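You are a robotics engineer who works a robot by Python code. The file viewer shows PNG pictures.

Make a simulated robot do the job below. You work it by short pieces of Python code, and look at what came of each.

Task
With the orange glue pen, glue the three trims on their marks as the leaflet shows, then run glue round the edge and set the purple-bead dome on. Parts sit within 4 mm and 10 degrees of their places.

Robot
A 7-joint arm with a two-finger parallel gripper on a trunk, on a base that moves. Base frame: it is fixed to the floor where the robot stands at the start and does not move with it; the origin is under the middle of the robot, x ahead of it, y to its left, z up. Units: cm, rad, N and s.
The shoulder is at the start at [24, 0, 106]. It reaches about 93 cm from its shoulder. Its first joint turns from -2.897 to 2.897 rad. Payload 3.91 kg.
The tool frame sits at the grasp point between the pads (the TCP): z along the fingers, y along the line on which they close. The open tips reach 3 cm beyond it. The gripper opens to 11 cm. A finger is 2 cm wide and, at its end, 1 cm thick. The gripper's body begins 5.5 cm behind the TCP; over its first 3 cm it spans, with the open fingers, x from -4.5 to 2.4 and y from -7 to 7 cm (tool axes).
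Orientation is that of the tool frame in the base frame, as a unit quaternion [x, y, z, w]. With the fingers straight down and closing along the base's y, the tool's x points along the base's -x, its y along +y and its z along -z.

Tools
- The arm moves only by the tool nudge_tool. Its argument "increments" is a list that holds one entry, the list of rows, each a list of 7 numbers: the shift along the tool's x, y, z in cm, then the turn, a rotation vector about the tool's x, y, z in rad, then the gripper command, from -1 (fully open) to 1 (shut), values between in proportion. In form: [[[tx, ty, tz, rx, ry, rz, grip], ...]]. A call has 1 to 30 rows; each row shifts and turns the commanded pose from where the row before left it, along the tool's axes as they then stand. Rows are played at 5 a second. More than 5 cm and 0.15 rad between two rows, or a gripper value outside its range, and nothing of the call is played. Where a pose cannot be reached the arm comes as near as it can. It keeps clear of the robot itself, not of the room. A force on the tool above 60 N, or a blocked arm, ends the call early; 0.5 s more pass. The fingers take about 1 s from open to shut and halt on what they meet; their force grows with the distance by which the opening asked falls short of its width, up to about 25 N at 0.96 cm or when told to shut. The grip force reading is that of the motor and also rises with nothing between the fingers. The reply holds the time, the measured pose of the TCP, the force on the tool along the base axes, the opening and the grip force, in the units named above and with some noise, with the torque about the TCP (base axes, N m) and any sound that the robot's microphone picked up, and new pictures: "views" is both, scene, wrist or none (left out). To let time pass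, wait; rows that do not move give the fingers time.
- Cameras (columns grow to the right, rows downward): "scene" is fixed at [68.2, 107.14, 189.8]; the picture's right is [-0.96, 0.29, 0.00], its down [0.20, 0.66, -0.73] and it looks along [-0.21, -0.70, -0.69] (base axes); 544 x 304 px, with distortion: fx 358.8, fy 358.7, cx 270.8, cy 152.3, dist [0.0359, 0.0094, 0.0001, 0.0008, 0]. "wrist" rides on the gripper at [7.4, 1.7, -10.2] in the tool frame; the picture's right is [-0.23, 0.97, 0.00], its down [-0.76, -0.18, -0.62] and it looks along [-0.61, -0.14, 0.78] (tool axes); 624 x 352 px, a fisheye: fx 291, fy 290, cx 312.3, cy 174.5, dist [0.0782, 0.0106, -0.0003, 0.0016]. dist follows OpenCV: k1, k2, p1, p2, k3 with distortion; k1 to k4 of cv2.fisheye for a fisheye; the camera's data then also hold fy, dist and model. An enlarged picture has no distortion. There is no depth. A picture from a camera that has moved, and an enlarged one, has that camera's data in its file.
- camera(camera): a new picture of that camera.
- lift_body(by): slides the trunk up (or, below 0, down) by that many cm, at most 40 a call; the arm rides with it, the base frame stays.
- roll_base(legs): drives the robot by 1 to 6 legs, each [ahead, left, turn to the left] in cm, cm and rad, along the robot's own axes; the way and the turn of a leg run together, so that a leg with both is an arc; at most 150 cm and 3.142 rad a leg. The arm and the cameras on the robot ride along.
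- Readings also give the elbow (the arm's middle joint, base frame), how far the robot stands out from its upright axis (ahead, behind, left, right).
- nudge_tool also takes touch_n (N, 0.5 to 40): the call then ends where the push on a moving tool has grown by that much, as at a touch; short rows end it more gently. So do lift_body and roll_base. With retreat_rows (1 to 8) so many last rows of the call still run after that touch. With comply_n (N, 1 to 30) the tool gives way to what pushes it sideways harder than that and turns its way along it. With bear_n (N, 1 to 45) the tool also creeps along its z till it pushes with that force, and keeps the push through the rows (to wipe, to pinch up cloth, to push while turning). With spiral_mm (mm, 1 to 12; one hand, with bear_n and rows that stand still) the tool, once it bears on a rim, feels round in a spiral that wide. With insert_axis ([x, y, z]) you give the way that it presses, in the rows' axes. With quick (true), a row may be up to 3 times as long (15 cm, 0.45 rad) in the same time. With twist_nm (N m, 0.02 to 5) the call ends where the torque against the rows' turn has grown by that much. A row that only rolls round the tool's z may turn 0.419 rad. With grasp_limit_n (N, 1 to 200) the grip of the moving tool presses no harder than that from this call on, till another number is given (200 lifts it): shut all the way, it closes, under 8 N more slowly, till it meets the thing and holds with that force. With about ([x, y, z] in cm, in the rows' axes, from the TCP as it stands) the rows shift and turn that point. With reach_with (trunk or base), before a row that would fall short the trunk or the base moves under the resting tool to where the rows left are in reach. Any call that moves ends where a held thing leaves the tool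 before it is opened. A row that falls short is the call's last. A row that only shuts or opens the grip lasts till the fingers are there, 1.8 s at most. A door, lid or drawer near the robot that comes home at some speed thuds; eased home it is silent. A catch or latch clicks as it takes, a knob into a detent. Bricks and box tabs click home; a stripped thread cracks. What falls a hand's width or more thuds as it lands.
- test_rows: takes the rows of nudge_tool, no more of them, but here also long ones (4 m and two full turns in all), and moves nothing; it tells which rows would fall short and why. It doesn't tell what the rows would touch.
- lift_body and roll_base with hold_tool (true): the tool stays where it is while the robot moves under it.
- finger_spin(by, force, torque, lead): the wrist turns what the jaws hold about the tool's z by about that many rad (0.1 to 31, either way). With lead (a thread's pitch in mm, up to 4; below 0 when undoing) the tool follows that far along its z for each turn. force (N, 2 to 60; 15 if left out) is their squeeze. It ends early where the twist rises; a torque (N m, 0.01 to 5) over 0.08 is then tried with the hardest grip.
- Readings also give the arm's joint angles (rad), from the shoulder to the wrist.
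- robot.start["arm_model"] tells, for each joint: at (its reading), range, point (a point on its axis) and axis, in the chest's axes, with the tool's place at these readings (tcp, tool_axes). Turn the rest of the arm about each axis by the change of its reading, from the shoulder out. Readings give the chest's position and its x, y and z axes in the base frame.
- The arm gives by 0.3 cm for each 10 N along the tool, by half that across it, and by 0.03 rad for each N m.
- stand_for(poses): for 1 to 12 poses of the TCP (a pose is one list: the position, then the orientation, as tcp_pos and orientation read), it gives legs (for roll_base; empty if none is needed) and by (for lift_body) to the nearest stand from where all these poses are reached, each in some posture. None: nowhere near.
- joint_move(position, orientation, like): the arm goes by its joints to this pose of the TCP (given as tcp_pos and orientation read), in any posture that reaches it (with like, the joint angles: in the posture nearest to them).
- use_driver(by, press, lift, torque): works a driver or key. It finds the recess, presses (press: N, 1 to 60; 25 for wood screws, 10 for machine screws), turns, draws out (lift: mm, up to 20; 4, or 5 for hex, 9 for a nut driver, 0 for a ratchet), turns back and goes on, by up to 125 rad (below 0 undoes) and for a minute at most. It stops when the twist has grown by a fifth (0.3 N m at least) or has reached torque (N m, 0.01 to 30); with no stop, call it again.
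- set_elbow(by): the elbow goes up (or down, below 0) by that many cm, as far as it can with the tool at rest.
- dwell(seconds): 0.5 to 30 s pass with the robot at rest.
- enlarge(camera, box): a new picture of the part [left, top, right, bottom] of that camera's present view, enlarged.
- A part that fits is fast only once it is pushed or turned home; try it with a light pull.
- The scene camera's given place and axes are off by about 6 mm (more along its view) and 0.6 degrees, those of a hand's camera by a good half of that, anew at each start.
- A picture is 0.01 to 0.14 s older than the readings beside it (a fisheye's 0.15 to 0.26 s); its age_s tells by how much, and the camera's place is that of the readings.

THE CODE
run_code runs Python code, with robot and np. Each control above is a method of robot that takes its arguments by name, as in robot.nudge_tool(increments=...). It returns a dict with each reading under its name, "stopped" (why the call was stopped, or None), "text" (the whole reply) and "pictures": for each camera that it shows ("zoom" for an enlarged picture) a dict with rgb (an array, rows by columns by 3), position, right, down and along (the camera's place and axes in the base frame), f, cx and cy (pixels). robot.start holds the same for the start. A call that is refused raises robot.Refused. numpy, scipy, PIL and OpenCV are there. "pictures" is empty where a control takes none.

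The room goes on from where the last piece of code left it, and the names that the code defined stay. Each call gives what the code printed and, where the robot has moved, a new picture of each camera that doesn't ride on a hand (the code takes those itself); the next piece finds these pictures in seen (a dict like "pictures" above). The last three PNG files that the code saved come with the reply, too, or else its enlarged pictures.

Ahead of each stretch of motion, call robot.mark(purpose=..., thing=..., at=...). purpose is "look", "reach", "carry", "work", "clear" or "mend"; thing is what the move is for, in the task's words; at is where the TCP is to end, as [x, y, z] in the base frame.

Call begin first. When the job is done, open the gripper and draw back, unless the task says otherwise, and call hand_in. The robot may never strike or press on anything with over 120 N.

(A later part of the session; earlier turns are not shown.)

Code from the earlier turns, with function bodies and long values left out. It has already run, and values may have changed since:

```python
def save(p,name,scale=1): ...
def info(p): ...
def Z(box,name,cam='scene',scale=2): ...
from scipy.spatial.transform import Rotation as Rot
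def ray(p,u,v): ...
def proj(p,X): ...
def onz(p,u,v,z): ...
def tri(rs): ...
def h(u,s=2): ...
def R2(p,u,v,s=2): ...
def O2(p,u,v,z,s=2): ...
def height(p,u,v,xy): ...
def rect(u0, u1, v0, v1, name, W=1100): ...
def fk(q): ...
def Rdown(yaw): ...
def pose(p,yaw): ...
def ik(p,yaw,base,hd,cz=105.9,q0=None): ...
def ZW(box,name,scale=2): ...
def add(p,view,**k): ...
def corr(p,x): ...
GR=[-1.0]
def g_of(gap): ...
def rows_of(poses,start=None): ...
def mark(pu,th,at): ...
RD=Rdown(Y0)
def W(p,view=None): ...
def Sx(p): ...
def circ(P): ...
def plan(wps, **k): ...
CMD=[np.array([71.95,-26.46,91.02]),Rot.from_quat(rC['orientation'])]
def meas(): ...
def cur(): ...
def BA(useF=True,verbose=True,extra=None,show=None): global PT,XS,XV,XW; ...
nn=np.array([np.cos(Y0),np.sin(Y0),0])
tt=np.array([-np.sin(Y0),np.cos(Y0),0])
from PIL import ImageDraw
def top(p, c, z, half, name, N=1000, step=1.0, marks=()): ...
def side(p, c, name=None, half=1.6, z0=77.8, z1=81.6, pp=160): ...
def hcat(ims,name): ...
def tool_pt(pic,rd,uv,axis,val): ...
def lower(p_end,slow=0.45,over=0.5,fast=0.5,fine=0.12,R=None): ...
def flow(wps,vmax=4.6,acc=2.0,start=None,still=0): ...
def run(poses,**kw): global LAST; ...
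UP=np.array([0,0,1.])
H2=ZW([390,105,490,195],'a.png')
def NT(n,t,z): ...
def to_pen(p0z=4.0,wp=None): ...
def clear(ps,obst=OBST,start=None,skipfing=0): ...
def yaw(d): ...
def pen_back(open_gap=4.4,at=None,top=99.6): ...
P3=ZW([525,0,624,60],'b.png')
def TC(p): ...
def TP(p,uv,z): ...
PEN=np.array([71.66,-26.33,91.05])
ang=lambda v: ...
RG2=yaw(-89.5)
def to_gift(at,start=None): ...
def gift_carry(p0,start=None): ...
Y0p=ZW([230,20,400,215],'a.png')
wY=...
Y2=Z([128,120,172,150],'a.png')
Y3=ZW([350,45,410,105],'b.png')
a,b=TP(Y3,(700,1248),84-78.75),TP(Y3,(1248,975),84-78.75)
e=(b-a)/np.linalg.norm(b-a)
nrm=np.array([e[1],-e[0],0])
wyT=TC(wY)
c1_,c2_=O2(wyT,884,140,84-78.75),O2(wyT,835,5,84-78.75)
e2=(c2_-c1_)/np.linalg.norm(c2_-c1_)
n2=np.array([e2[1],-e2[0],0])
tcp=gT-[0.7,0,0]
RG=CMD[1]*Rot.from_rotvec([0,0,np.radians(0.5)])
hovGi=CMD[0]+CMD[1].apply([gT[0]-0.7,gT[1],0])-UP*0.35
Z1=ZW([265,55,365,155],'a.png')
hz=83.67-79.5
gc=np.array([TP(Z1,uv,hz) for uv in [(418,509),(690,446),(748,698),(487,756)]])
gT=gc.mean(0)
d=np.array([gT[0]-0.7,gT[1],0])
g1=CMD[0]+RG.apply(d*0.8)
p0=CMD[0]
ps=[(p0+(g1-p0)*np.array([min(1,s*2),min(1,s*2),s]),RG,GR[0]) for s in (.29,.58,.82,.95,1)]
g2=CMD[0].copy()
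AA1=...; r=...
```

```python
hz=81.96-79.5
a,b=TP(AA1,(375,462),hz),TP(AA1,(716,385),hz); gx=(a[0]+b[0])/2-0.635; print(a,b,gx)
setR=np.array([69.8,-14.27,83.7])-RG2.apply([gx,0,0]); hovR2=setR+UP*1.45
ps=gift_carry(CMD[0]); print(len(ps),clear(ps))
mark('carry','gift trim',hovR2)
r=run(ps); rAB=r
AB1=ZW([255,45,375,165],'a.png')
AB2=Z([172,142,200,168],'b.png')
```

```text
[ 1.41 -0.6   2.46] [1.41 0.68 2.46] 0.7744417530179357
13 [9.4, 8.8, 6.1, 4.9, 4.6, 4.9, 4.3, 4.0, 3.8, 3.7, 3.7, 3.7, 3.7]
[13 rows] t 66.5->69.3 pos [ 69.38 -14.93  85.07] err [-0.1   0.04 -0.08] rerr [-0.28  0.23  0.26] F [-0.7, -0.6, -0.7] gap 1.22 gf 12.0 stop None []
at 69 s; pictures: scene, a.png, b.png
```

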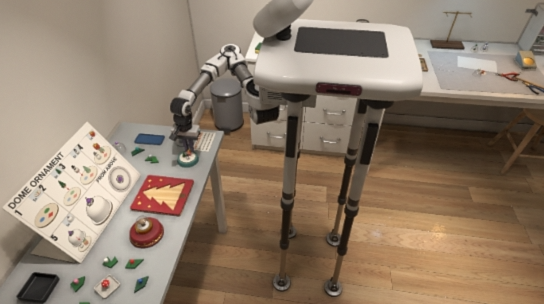

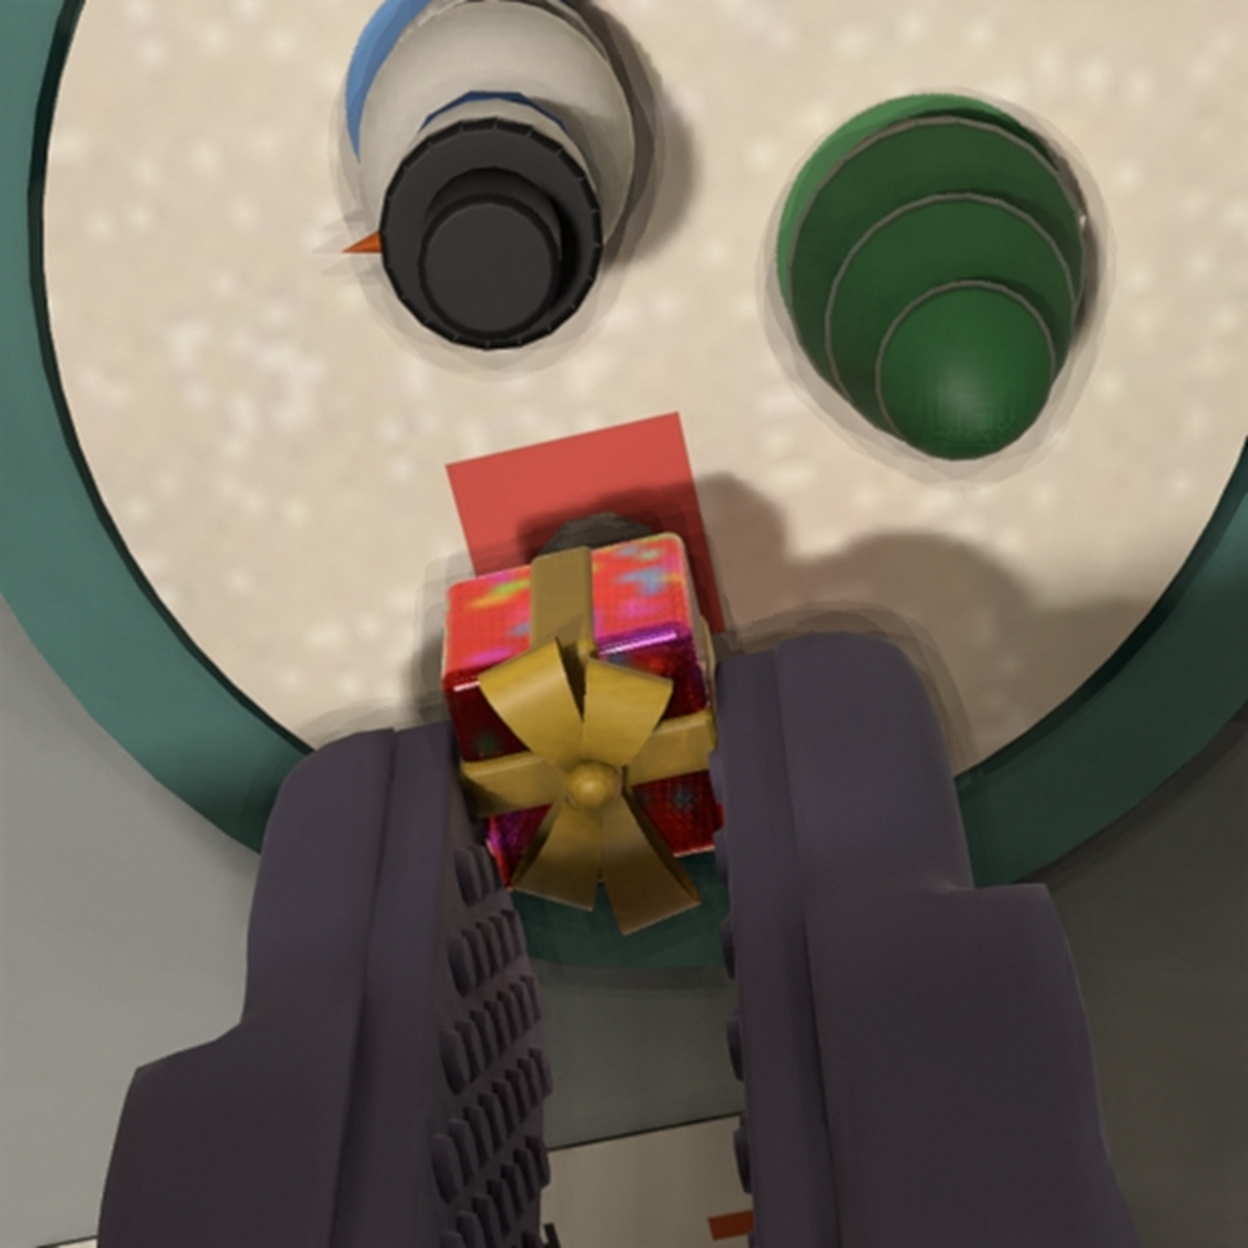

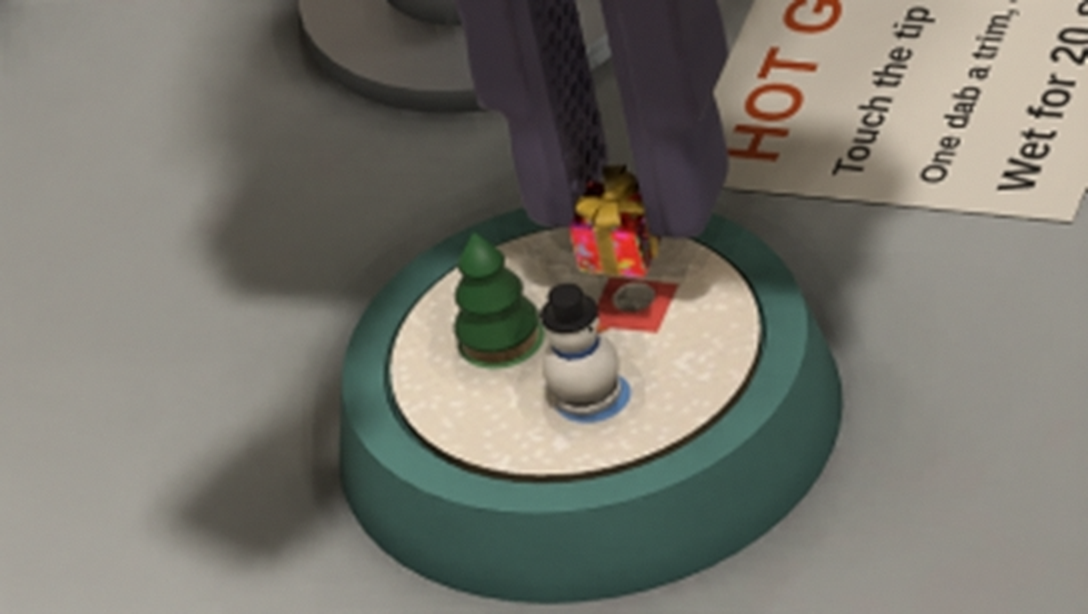

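```python
p,R=meas(); hz=p[2]-80.04
a,b=TP(AB1,(446,465),hz),TP(AB1,(679,412),hz); e=(b-a)/np.linalg.norm(b-a); redT=(a+b)/2-np.array([e[1],-e[0],0])*0.675; print(a,b,np.linalg.norm(b-a),ang(e)-90,redT)
a2,b2=TP(AB1,(443,678),2.46),TP(AB1,(688,624),2.46); gT=(a2+b2)/2-[0.635,0,0]; print(a2,b2,ang(b2-a2)-90,gT)
ct,rt=circ([TP(AB1,uv,hz-0.38) for uv in [(790,265),(840,160),(948,118),(1045,160),(1084,250),(805,330)]]); print('tree',ct,rt)
d=(redT-gT)*[1,1,0]; print(d,'finger to tree',ct[0]-d[0]-rt-1.0); assert np.linalg.norm(d)<0.5
setR=CMD[0]+RG2.apply(d*0.8); setR[2]=83.68
mark('carry','gift trim',setR)
r=run(lower(setR,slow=0.3,over=0.6),touch_n=3); rAC=r
AC1=ZW([255,45,375,165],'a.png')
AC2=Z([177,148,197,168],'b.png')
```

```text
[ 1.51 -0.66  5.03] [1.5  0.7  5.03] 1.3587889167196472 0.25081975884413055 [0.83 0.01 5.03]
[ 1.39 -0.59  2.46] [1.39 0.66 2.46] 0.018097859728086974 [0.76 0.03 2.46]
tree [2.08 2.22] 0.7714673968049047
[ 0.07 -0.02  0.  ] finger to tree 0.23621374442905552
[11 rows] t 69.3->70.8 pos [ 69.48 -14.89  83.81] err [-0.01  0.03  0.  ] rerr [-0.28  0.23  0.26] F [0.1, 0.3, 0.4] gap 1.22 gf 11.4 stop stopped in row 5: the force on the tool changed by as much as was asked; the commanded pose now lies on the row's line, as far along as the tool got []
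at 71 s; pictures: scene, a.png, b.png
```

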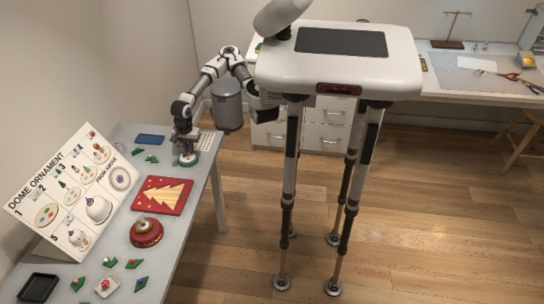

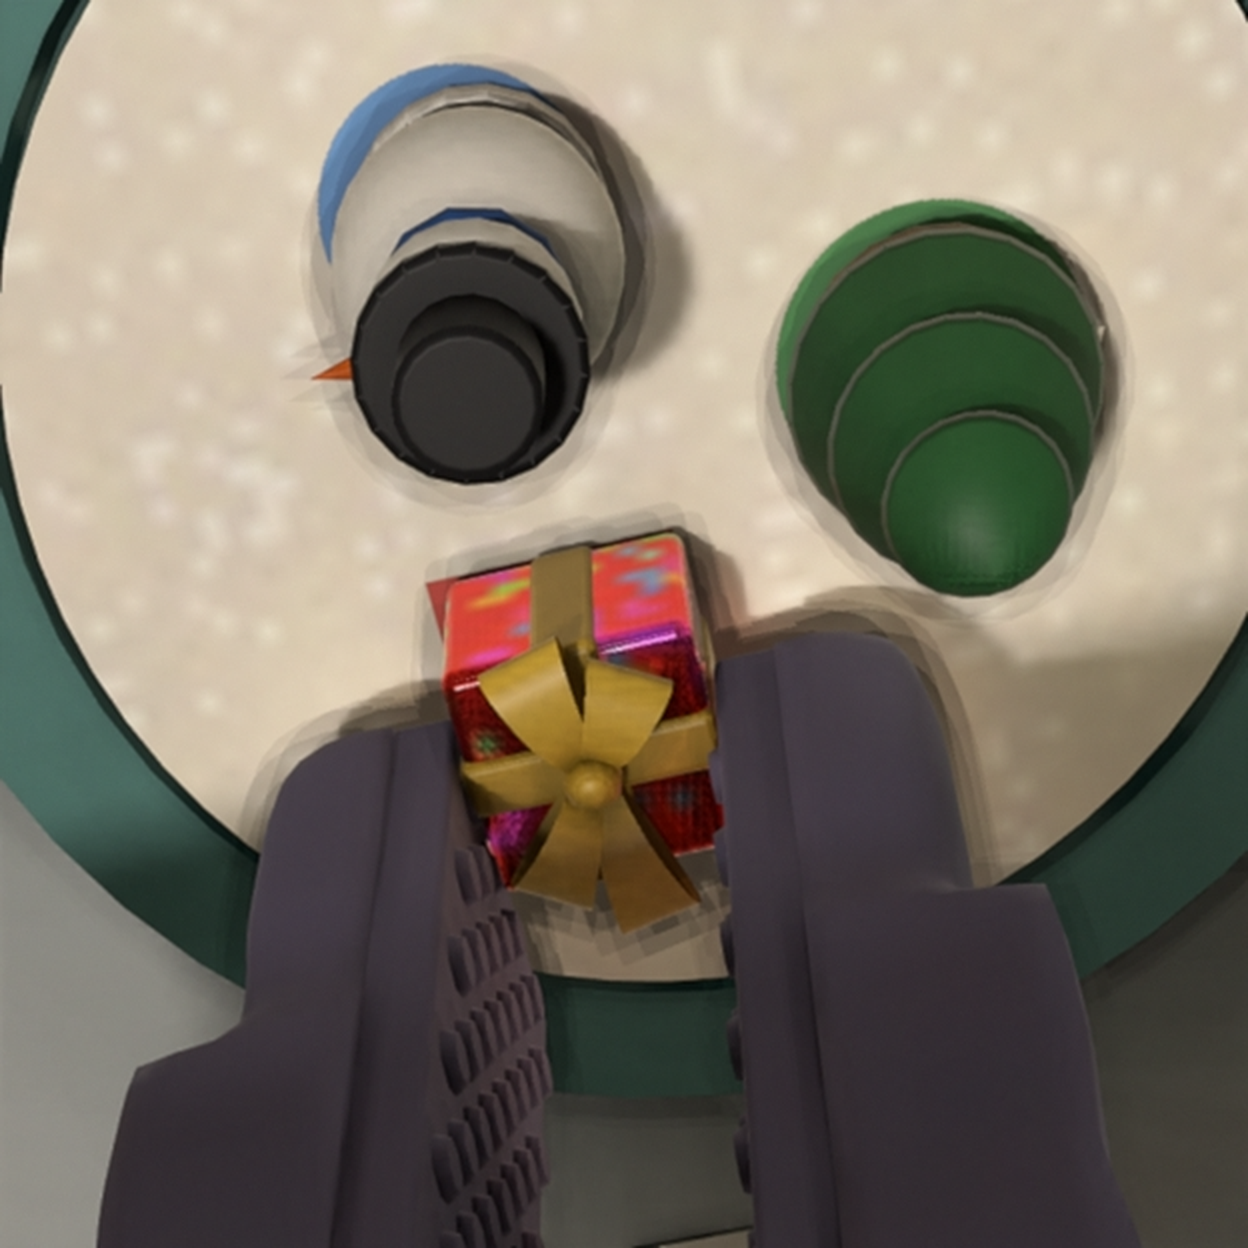

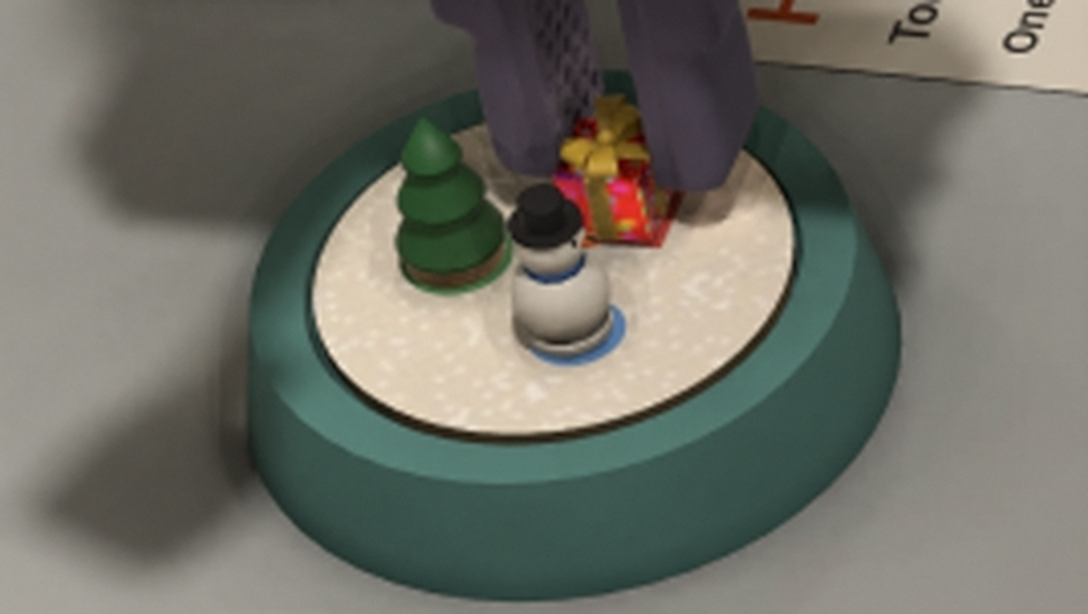

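```python
mark('clear','gift trim',CMD[0])
r=run([(CMD[0],RG2,g_of(2.0))]); rAD=r
AD1=ZW([255,45,375,165],'a.png')
AD2=Z([108,136,130,158],'b.png')
h2=W(H2); p3=W(P3)
fl=[(47,720),(100,515),(280,330),(520,230),(700,210),(880,252)]
for zz in (78.0,): print('flange outer H',circ([O2(h2,*uv,zz) for uv in fl]+[O2(h2,*uv,78.12) for uv in [(1055,500),(1000,350),(110,900),(200,975),(420,1025)]]))
print('wall H',circ([O2(h2,*uv,78.12) for uv in [(127,700),(180,560),(375,370),(640,294),(780,308),(975,520),(870,790),(440,966)]]))
print('flange outer P',circ([O2(p3,*uv,78.0) for uv in [(94,660),(125,485),(235,285),(490,0)]]+[O2(p3,*uv,78.12) for uv in [(160,808),(290,843),(1066,40),(990,290)]]))
print('wall P',circ([O2(p3,*uv,78.12) for uv in [(165,620),(205,452),(380,190),(610,0),(230,765),(310,785),(977,80)]]))
```

```text
[1 rows] t 70.8->71.8 pos [ 69.47 -14.94  83.79] err [-0.02 -0.02 -0.02] rerr [-0.28  0.23  0.26] F [0.2, 0.6, 0.0] gap 2.31 gf 0.2 stop None []
flange outer H (array([ 99.94, -27.95]), np.float64(3.3797292198968814))
wall H (array([ 99.98, -27.9 ]), np.float64(2.849384525988039))
flange outer P (array([ 99.9 , -27.86]), np.float64(3.3935424755972))
wall P (array([ 99.9 , -27.85]), np.float64(2.877384281498362))
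at 72 s; pictures: scene, a.png, b.png
```

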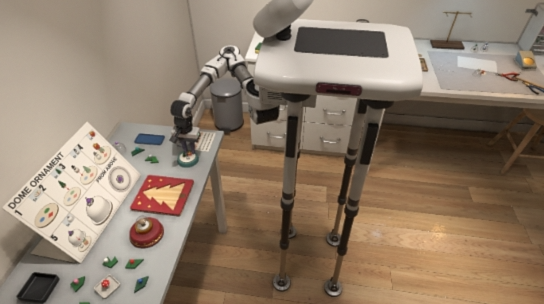

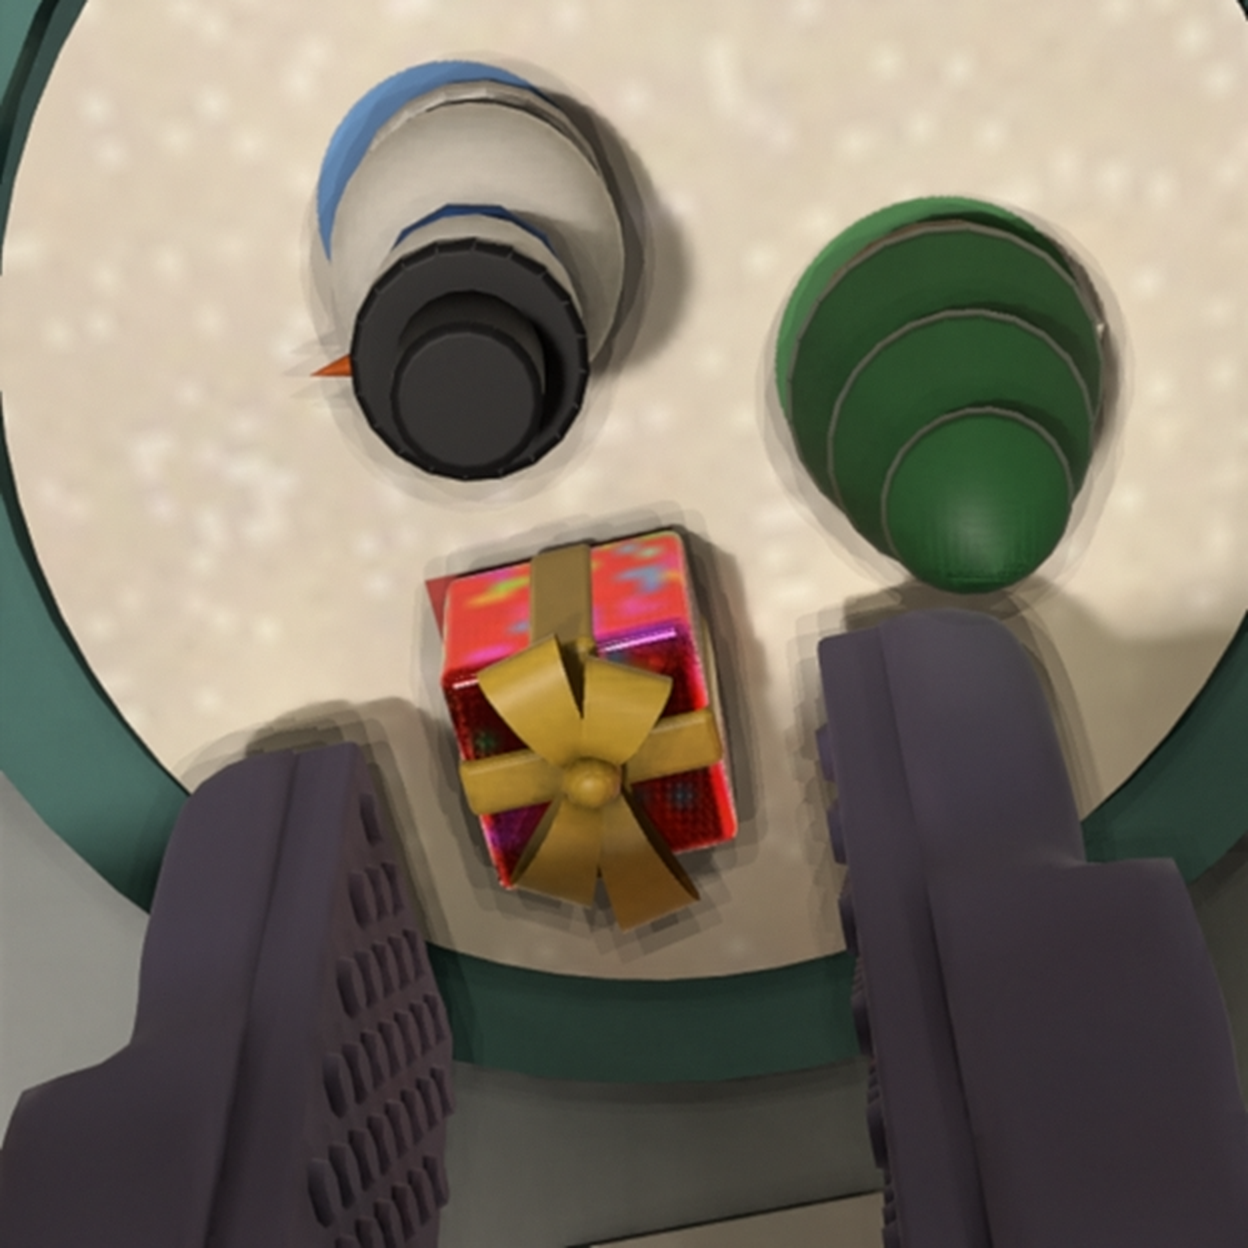

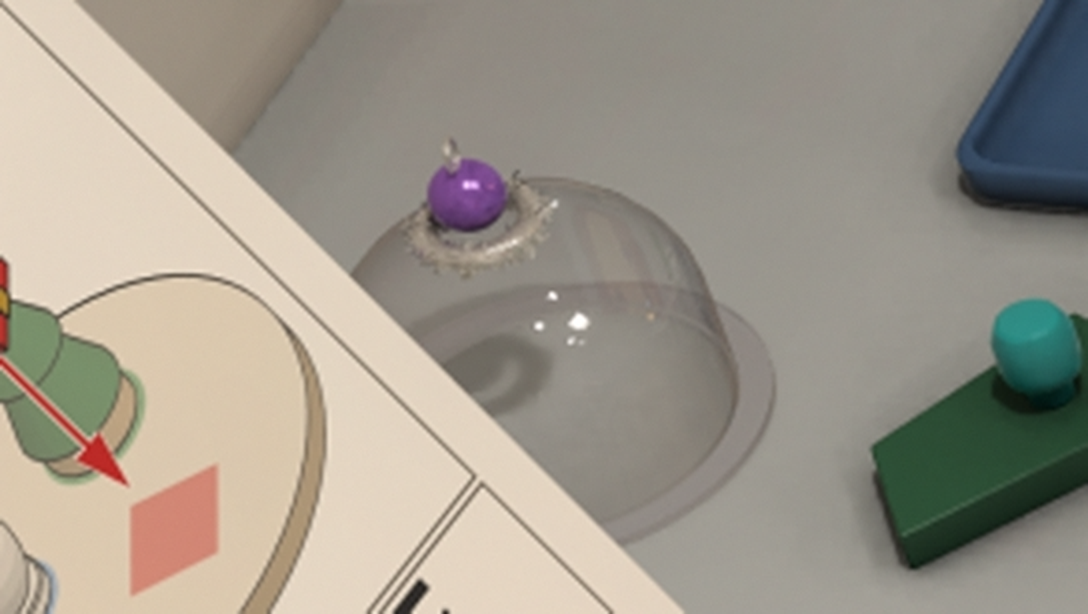

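```python
AD3=Z([113,138,121,146],'c.png'); ad=Sx(AD3); ad2=Sx(AD2)
DOME=np.array([99.93,-27.9,78.0])
print('bead',height(ad2,467,194,DOME),'loop top',height(ad2,449,139,DOME))
im=side(ad2,DOME,half=3.6,z0=76,z1=85,pp=110); im.save('a.png')
# the loop, straightened, beside rings drawn for several headings
c=height(ad2,467,194,DOME)
im0=side(ad,c,half=0.8,z0=83.0,z1=84.8,pp=250); ims=[im0]
v=c[:2]-ad['position'][:2]; v/=np.linalg.norm(v); u=np.array([v[1],-v[0],0]); slope=(ad['position'][2]-84)/np.linalg.norm(c[:2]-ad['position'][:2])
for az in (-58,-96,-110):
    im=im0.copy(); d=ImageDraw.Draw(im); e=np.array([np.cos(np.radians(az)),np.sin(np.radians(az)),0])
    for th_ in np.linspace(0,6.28,24):
        X=e*0.26*np.cos(th_); z=83.95+0.26*np.sin(th_)+slope*(X[:2]@v); x=(X@u+0.8)*250; y=(84.8-z)*250; d.ellipse([x-2,y-2,x+2,y+2],fill=(255,0,0))
    ims.append(im)
hcat(ims,'b.png')
```

```text
bead [ 99.99 -27.89  83.16] loop top [ 99.95 -27.9   84.3 ]
at 72 s; pictures: c.png, a.png, b.png
```

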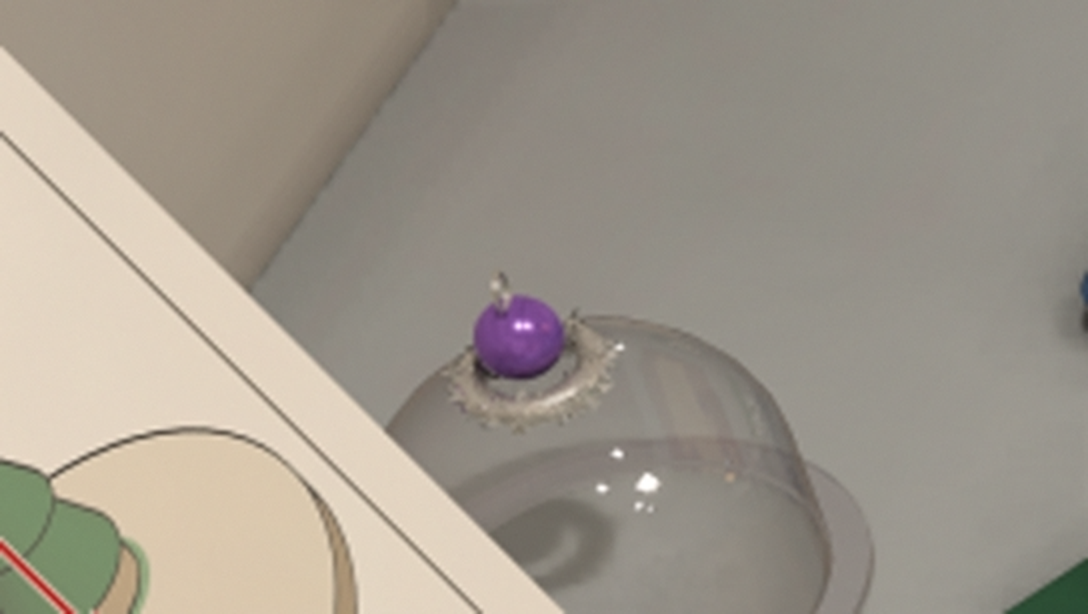

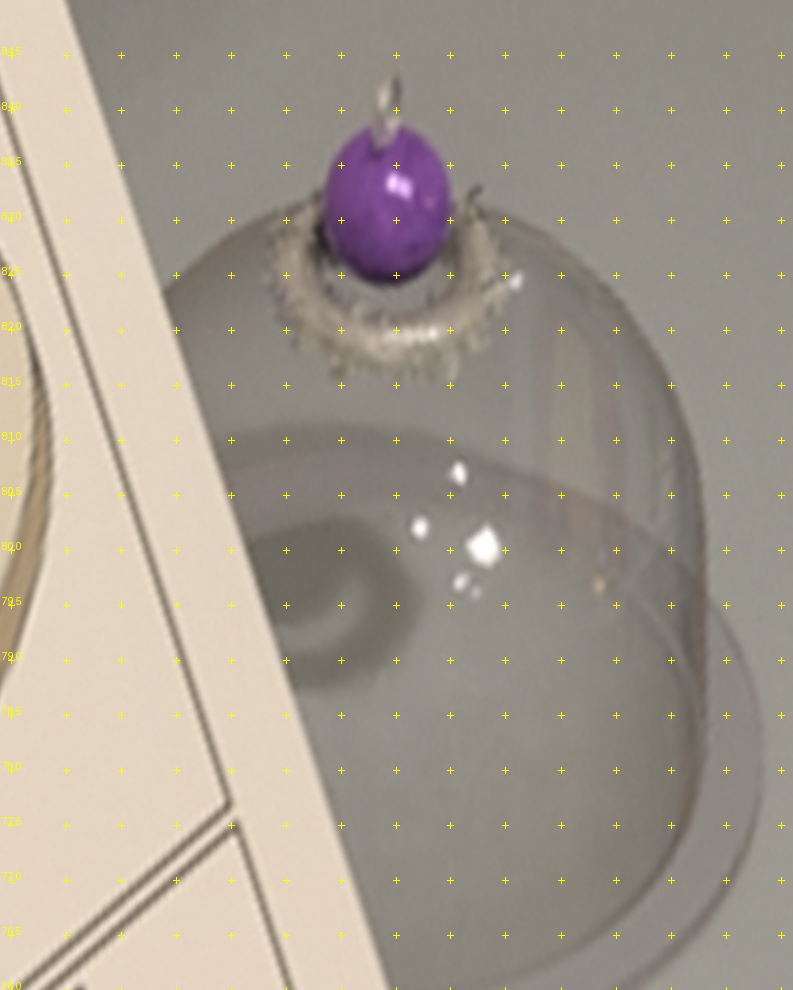

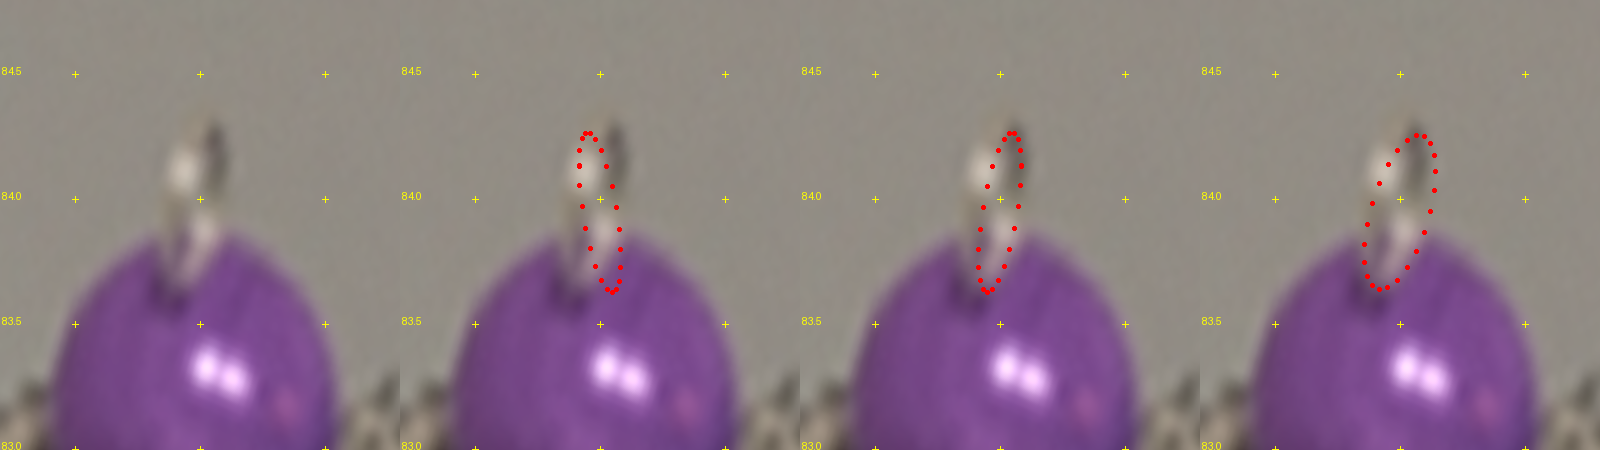

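```python
print('pen top',O2(W(Y0p),629,1102,PT['ptop'][2]),PEN)
p0=CMD[0]; d=(p0-PEN)*[1,1,0]; d/=np.linalg.norm(d)
ps=flow([dict(p=p0+UP*3.6,b=1.0),dict(p=p0+UP*(94-p0[2]),R=yaw(-58),b=4,g=g_of(4.6)),dict(p=PEN+d*5.5+UP*10.2,R=yaw(-22),b=3),dict(p=PEN+UP*10.2,R=RD,b=2.5,v=2.2),dict(p=PEN,vs=3.5)])
cl=clear(ps)
for q,c in zip(ps,cl): print(q[0],round(np.degrees((q[1]*RD.inv()).as_rotvec()[2])),round(q[2],2),c)
assert min(c for q,c in zip(ps,cl) if np.linalg.norm((q[0]-PEN)[:2])>0.5)>0.9
mark('reach','orange glue pen',PEN)
r=run(ps+[ps[-1],(ps[-1][0],RD,1.0)],grasp_limit_n=200); rAE=r
AE1=ZW([230,20,400,215],'a.png')
AE2=Z([177,148,197,168],'b.png')
```

```text
pen top [ 71.65 -26.38  93.76] [ 71.66 -26.33  91.05]
[ 69.49 -14.92  85.54] -90 0.64 3.7
[ 69.49 -14.92  88.28] -85 0.16 3.9
[ 69.49 -14.92  89.93] -77 0.16 4.8
[ 69.5  -14.96  91.56] -70 0.16 6.0
[ 69.56 -15.29  93.19] -62 0.16 6.7
[ 69.68 -15.94  94.79] -54 0.16 7.1
[ 69.87 -16.93  96.39] -46 0.16 7.3
[ 70.11 -18.2   97.96] -38 0.16 6.2
[ 70.36 -19.53  99.5 ] -30 0.16 5.1
[ 70.65 -21.01 100.62] -23 0.16 3.9
[ 70.97 -22.72 101.18] -15 0.16 2.9
[ 71.32 -24.54 101.2 ] -7 0.16 2.4
[ 71.56 -25.82 100.5 ] -2 0.16 1.6
[ 71.66 -26.33  97.79] 0 0.16 -0.4
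[ 71.66 -26.33  94.39] 0 0.16 -1.2
[ 71.66 -26.33  91.96] 0 0.16 -1.2
[ 71.66 -26.33  91.05] 0 0.16 -1.2
[19 rows] t 71.8->76.9 pos [ 71.65 -26.16  91.23] err [-0.01  0.17  0.18] rerr [-0.62  0.37  0.18] F [-1.8, -2.3, 0.4] gap 2.34 gf 25.4 stop None []
at 77 s; pictures: scene, a.png, b.png
```

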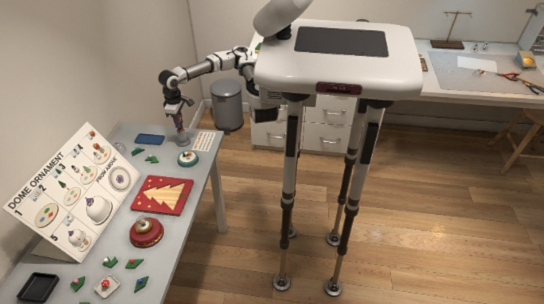

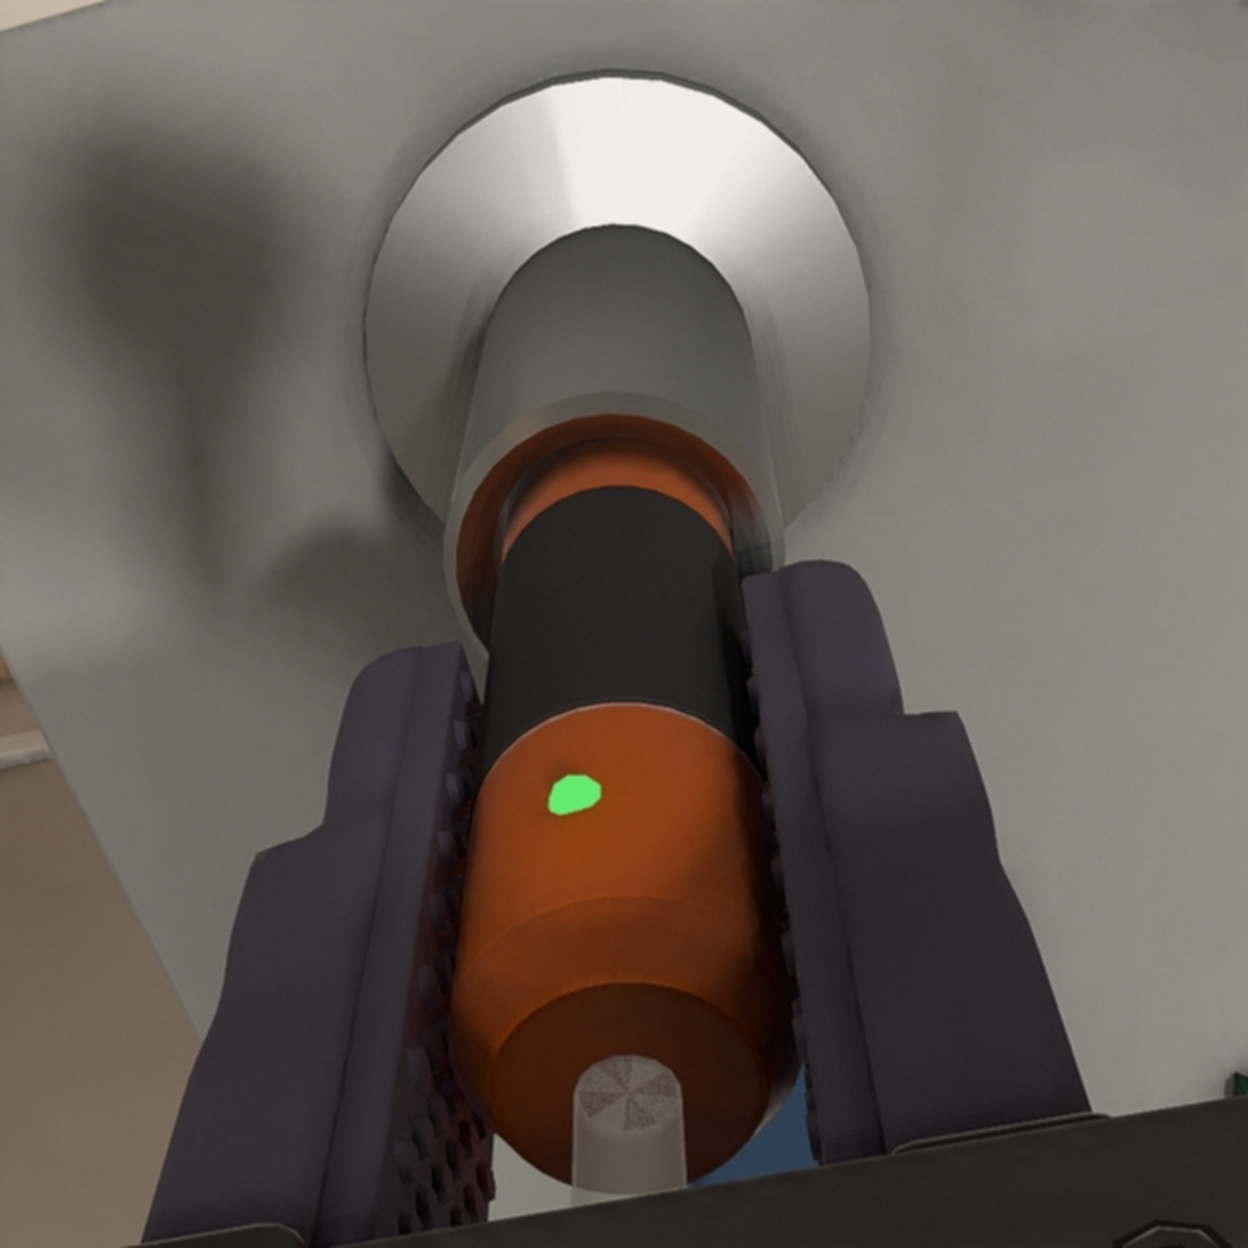

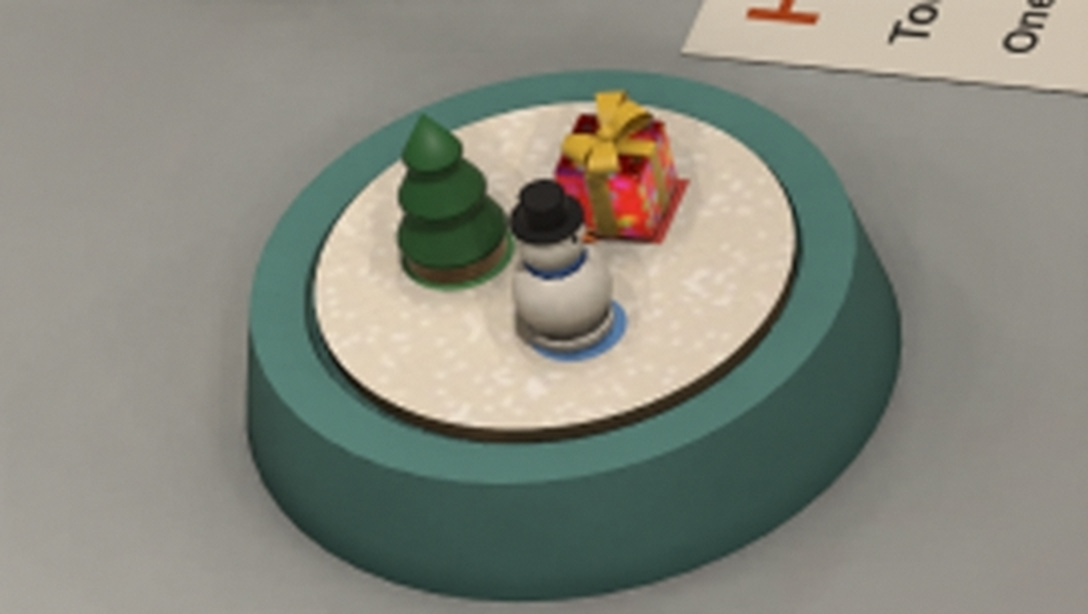

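```python
ae=Sx(AE2); DC,DR=circ([O2(ae,*uv,80.04) for uv in [(316,290),(795,240),(520,429),(700,110),(370,180),(370,385),(700,375),(520,108)]]); print(DC,DR)
def rp(a,r=3.12): return r*(np.cos(a)*(-tt)+np.sin(a)*nn)
A0=np.radians(30)
hovE=np.array([DC[0],DC[1],93.2])+rp(A0)
mark('carry','orange glue pen',hovE)
ps=flow([dict(p=PEN+UP*9.6,b=2.0,v=2.2,vs=3.5),dict(p=hovE+UP*5.0,b=2.5),dict(p=hovE)],still=2)
for q in ps: print(q[0])
r=run(ps); rAF=r
AF1=ZW([285,5,405,125],'a.png')
AF2=Z([174,142,200,166],'b.png')
```

```text
[ 70.91 -13.53] 3.4302709863950036
[ 71.66 -26.33  92.83]
[ 71.66 -26.33  96.17]
[ 71.66 -26.23  99.43]
[ 71.54 -23.91 100.04]
[ 71.33 -19.73  98.98]
[ 71.19 -16.74  96.64]
[ 71.18 -16.64  94.14]
[ 71.18 -16.64  93.2 ]
[ 71.18 -16.64  93.2 ]
[ 71.18 -16.64  93.2 ]
[10 rows] t 76.9->79.0 pos [ 71.25 -16.74  93.15] err [ 0.07 -0.1  -0.05] rerr [-0.4   0.32  0.18] F [0.8, -0.1, -1.1] gap 2.32 gf 25.3 stop None []
at 79 s; pictures: scene, a.png, b.png
```

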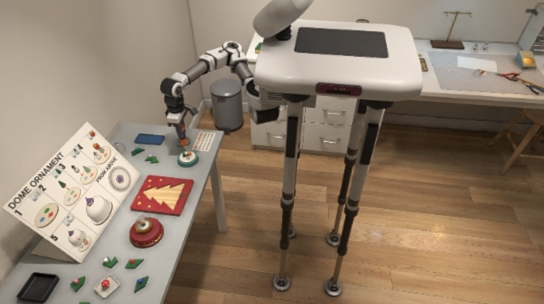

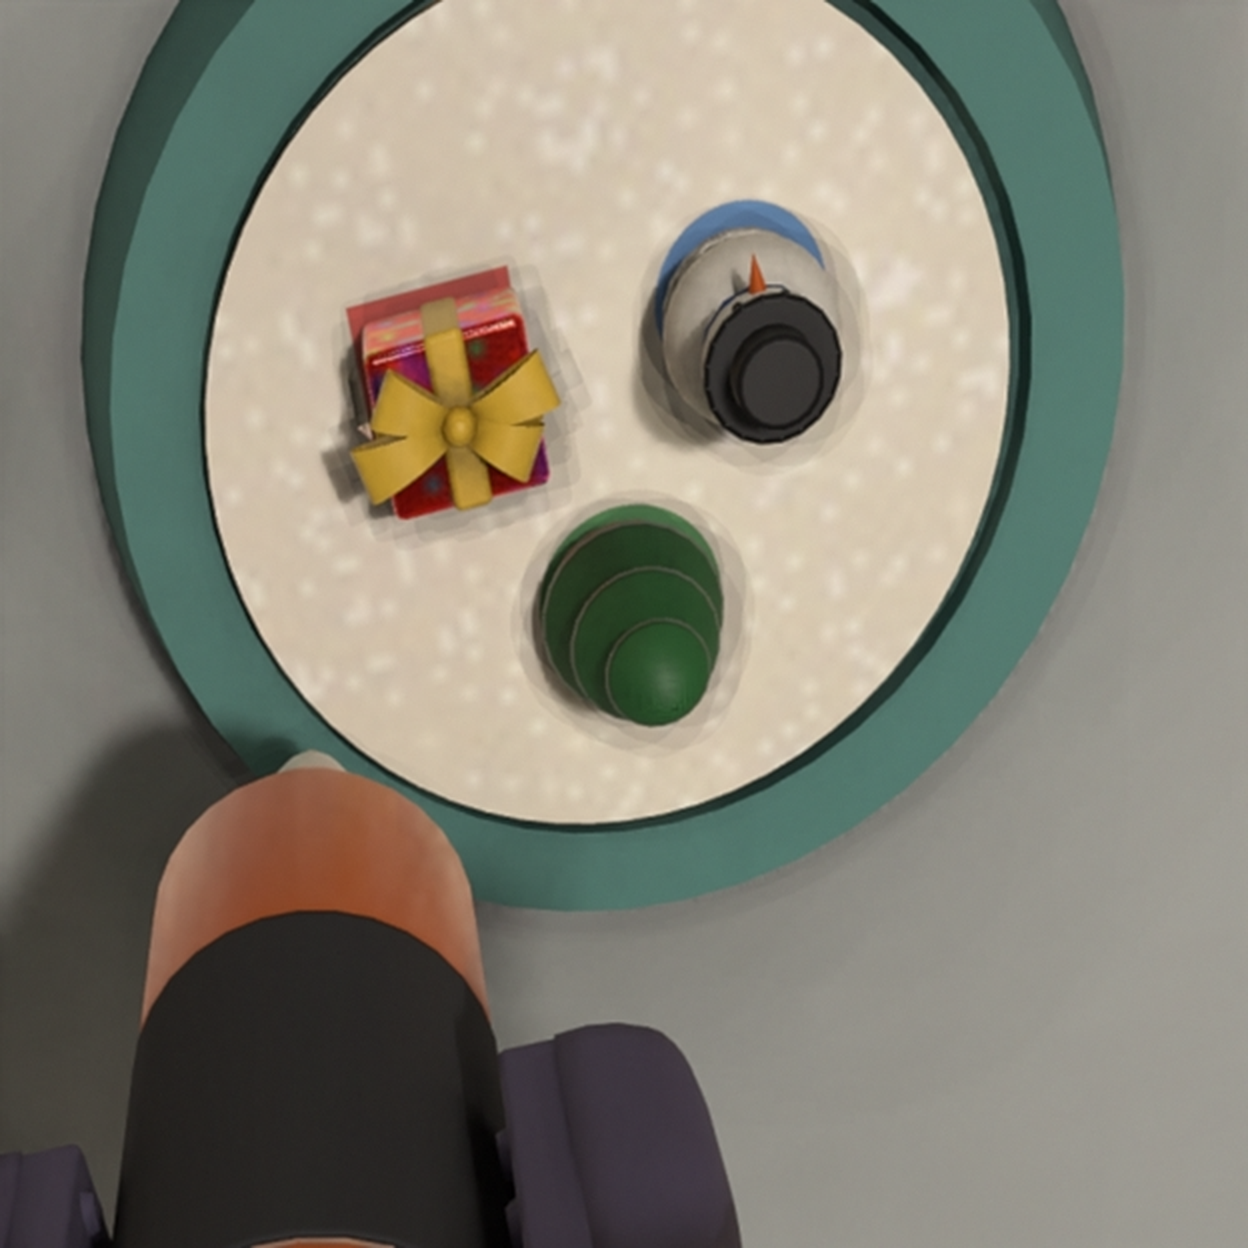

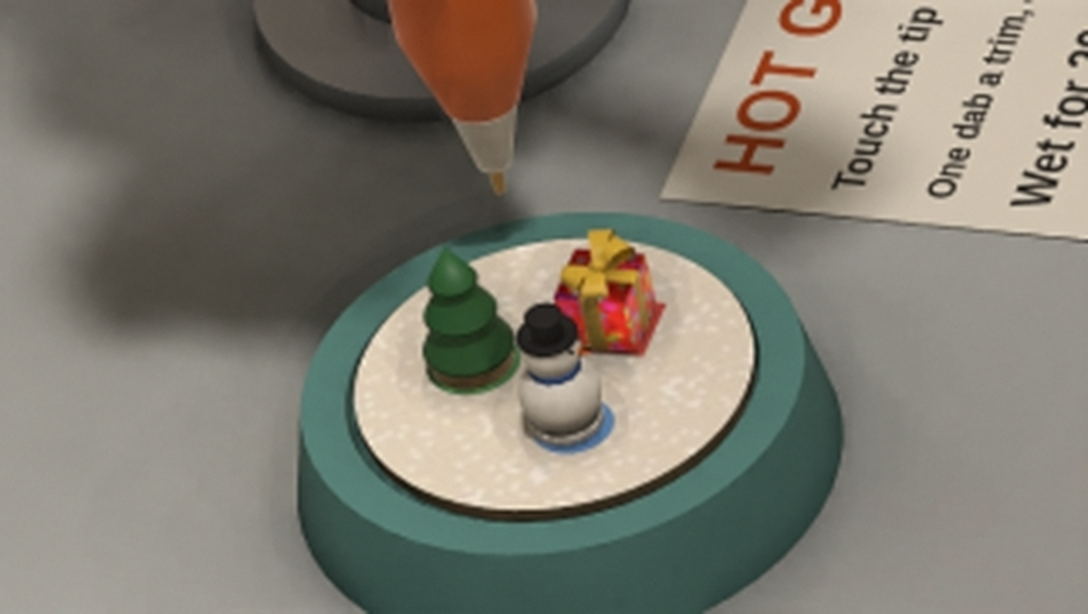

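```python
af=W(AF1); as_=Sx(AF2)
edge=[(206,400),(240,240),(330,92),(430,0),(828,0),(950,130),(1009,330),(965,570),(850,732),(590,824),(400,780),(265,640)]
cw,rw=circ([O2(af,*uv,80.04) for uv in edge]); cs_,rs_=circ([O2(as_,*uv,80.04) for uv in [(355,392),(754,350),(525,510),(680,246),(400,300),(400,473),(680,462),(545,241)]]); print(cw,rw,cs_,rs_)
af['position']=af['position']+np.r_[cs_-cw,0]
noz,e=tri([R2(af,312,760),R2(as_,501,192)]); print('tip',noz,e); v=noz[:2]-cs_; print('r',np.linalg.norm(v),'angle',np.degrees(np.arctan2(v@nn[:2],-v@tt[:2])))
gcs=[O2(af,*uv,81.2) for uv in [(362,357),(525,316),(551,481),(396,520)]]; print('gift corners r',[round(np.linalg.norm(g[:2]-cs_),2) for g in gcs], 'centre',np.mean(gcs,0), 'bow r',np.linalg.norm(O2(af,352,452,81.6)[:2]-cs_))
rr=[O2(af,*uv,80.04) for uv in [(346,309),(507,266)]]; e_=(rr[1]-rr[0])/np.linalg.norm(rr[1]-rr[0]); print('red',(rr[0]+rr[1])/2+0.675*np.array([e_[1],-e_[0],0]),ang(e_),ang(gcs[1]-gcs[0]))
p,R=meas(); print('tool',TP(AF1,(312,760),11.7),circ([TP(AF1,uv,p[2]-80.04) for uv in edge]))
# dome paths
RDm=yaw(-30); RDm2=yaw(44)
DG=np.array([DOME[0],DOME[1],81.7]); hovD=DG+UP*6.3
def to_dome(at,start=None):
    return flow([dict(p=at+UP*2.2+nn*0.8,b=1.5),dict(p=at+UP*3+nn*5,R=RD,b=2.5),dict(p=hovD+UP*3-nn*3,R=yaw(-26),g=g_of(8.2),b=4),dict(p=hovD,R=RDm,v=0.4)],start=start)
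st=(PEN+UP*.12,RD,g_of(4.4)); psD=to_dome(PEN,st)
LEAF=np.array([np.r_[a+(b-a)*s,0.2] for a,b in [(np.array([91.6,-9.5,78]),np.array([104.5,-16.9,104.5])),(np.array([108.5,-19,78]),np.array([104.5,-16.9,104.5]))] for s in np.linspace(0,1,30)])
print(len(psD),clear(psD,start=st,skipfing=3),clear(psD,LEAF,start=st))
setD=np.array([cs_[0],cs_[1],83.75+0.1]); hovD2=setD+UP*1.4
def dome_carry(p0,start=None):
    return flow([dict(p=p0+UP*5,b=3),dict(p=NT(86,18.3,89.3),R=yaw(3),b=5),dict(p=hovD2+UP*4.3,R=RDm2,b=1.6,v=1.8),dict(p=hovD2)],still=1,start=start)
st2=(DG,RDm,1.0); psD2=dome_carry(DG,st2)
for q,c,c2 in zip(psD2,clear(psD2,start=st2),clear(psD2,LEAF,start=st2)): print(q[0],round(np.degrees((q[1]*RD.inv()).as_rotvec()[2])),c,c2)
print(robot.test_rows(increments=[rows_of([(PEN+UP*9,RD,1),(PEN+UP*3+nn*5,RD,1),(hovD,RDm,1),(DG,RDm,1)]+psD2+[(setD,RDm2,1)])])['text'])
```

```text
[ 70.9 -13.5] 3.41327397022947 [ 70.91 -13.56] 3.434612285932989
tip [ 71.26 -16.99  81.26] [0.01, 0.01]
r 3.4475205487480904 angle 30.715384356325718
gift corners r [np.float64(2.24), np.float64(1.36), np.float64(0.56), np.float64(1.85)] centre [ 69.85 -14.39  81.2 ] bow r 2.1842915540785426
red [ 69.71 -14.41  80.04] 65.46306536086735 64.85275264472318
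tool [-0.11 -0.04 11.7 ] (array([1.56, 2.93]), np.float64(3.409632203182674))
9 [1.3, 2.7, 4.4, 6.2, 8.6, 11.4, 14.7, 17.3, 18.5] [21.5, 19.8, 16.2, 12.9, 10.0, 6.7, 3.9, 3.5, 3.2]
[ 99.93 -27.9   83.42] -30 18.5 3.4
[ 98.78 -27.24  86.58] -27 17.6 3.6
[ 95.42 -25.32  87.52] -20 14.6 3.3
[ 92.06 -23.4   88.14] -12 11.8 4.1
[ 88.72 -21.51  88.73] -4 9.3 4.5
[ 85.57 -19.87  89.13] 4 7.1 4.9
[ 82.61 -18.49  89.33] 12 5.3 7.5
[ 79.79 -17.29  89.4 ] 19 4.0 10.9
[ 76.99 -16.11  89.45] 27 3.5 14.2
[ 74.23 -14.95  89.49] 35 3.5 17.0
[ 72.19 -14.09  89.52] 40 3.7 19.4
[ 70.97 -13.58  88.52] 44 4.1 20.5
[ 70.91 -13.56  86.15] 44 4.0 19.9
[ 70.91 -13.56  85.25] 44 4.0 19.6
[ 70.91 -13.56  85.25] 44 4.0 19.6
every row is in reach
at 79 s; pictures: scene
```

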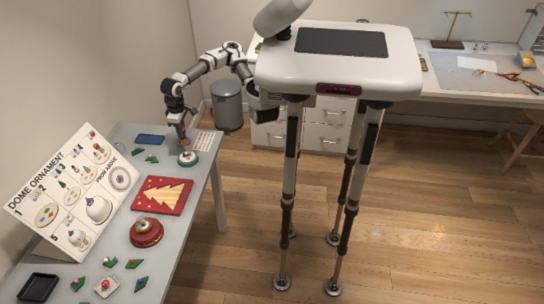

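```python
DC=cs_.copy()
startE=CMD[0]+[-0.07,0.36,0]; startE[2]=91.92
mark('work','glue ring round the edge',startE)
r=run(lower(startE,slow=0.35,over=0.6),touch_n=1.2); rAG=r
AG1=ZW([285,25,405,145],'a.png')
AG2=Z([177,148,197,168],'b.png')
```

```text
[10 rows] t 79.0->81.0 pos [ 71.07 -16.38  91.96] err [-0.04 -0.1   0.  ] rerr [-0.4   0.32  0.18] F [0.4, -0.1, 0.4] gap 2.32 gf 25.3 stop stopped in row 7: the force on the tool changed by as much as was asked; the commanded pose now lies on the row's line, as far along as the tool got []
at 81 s; pictures: scene, a.png, b.png
```

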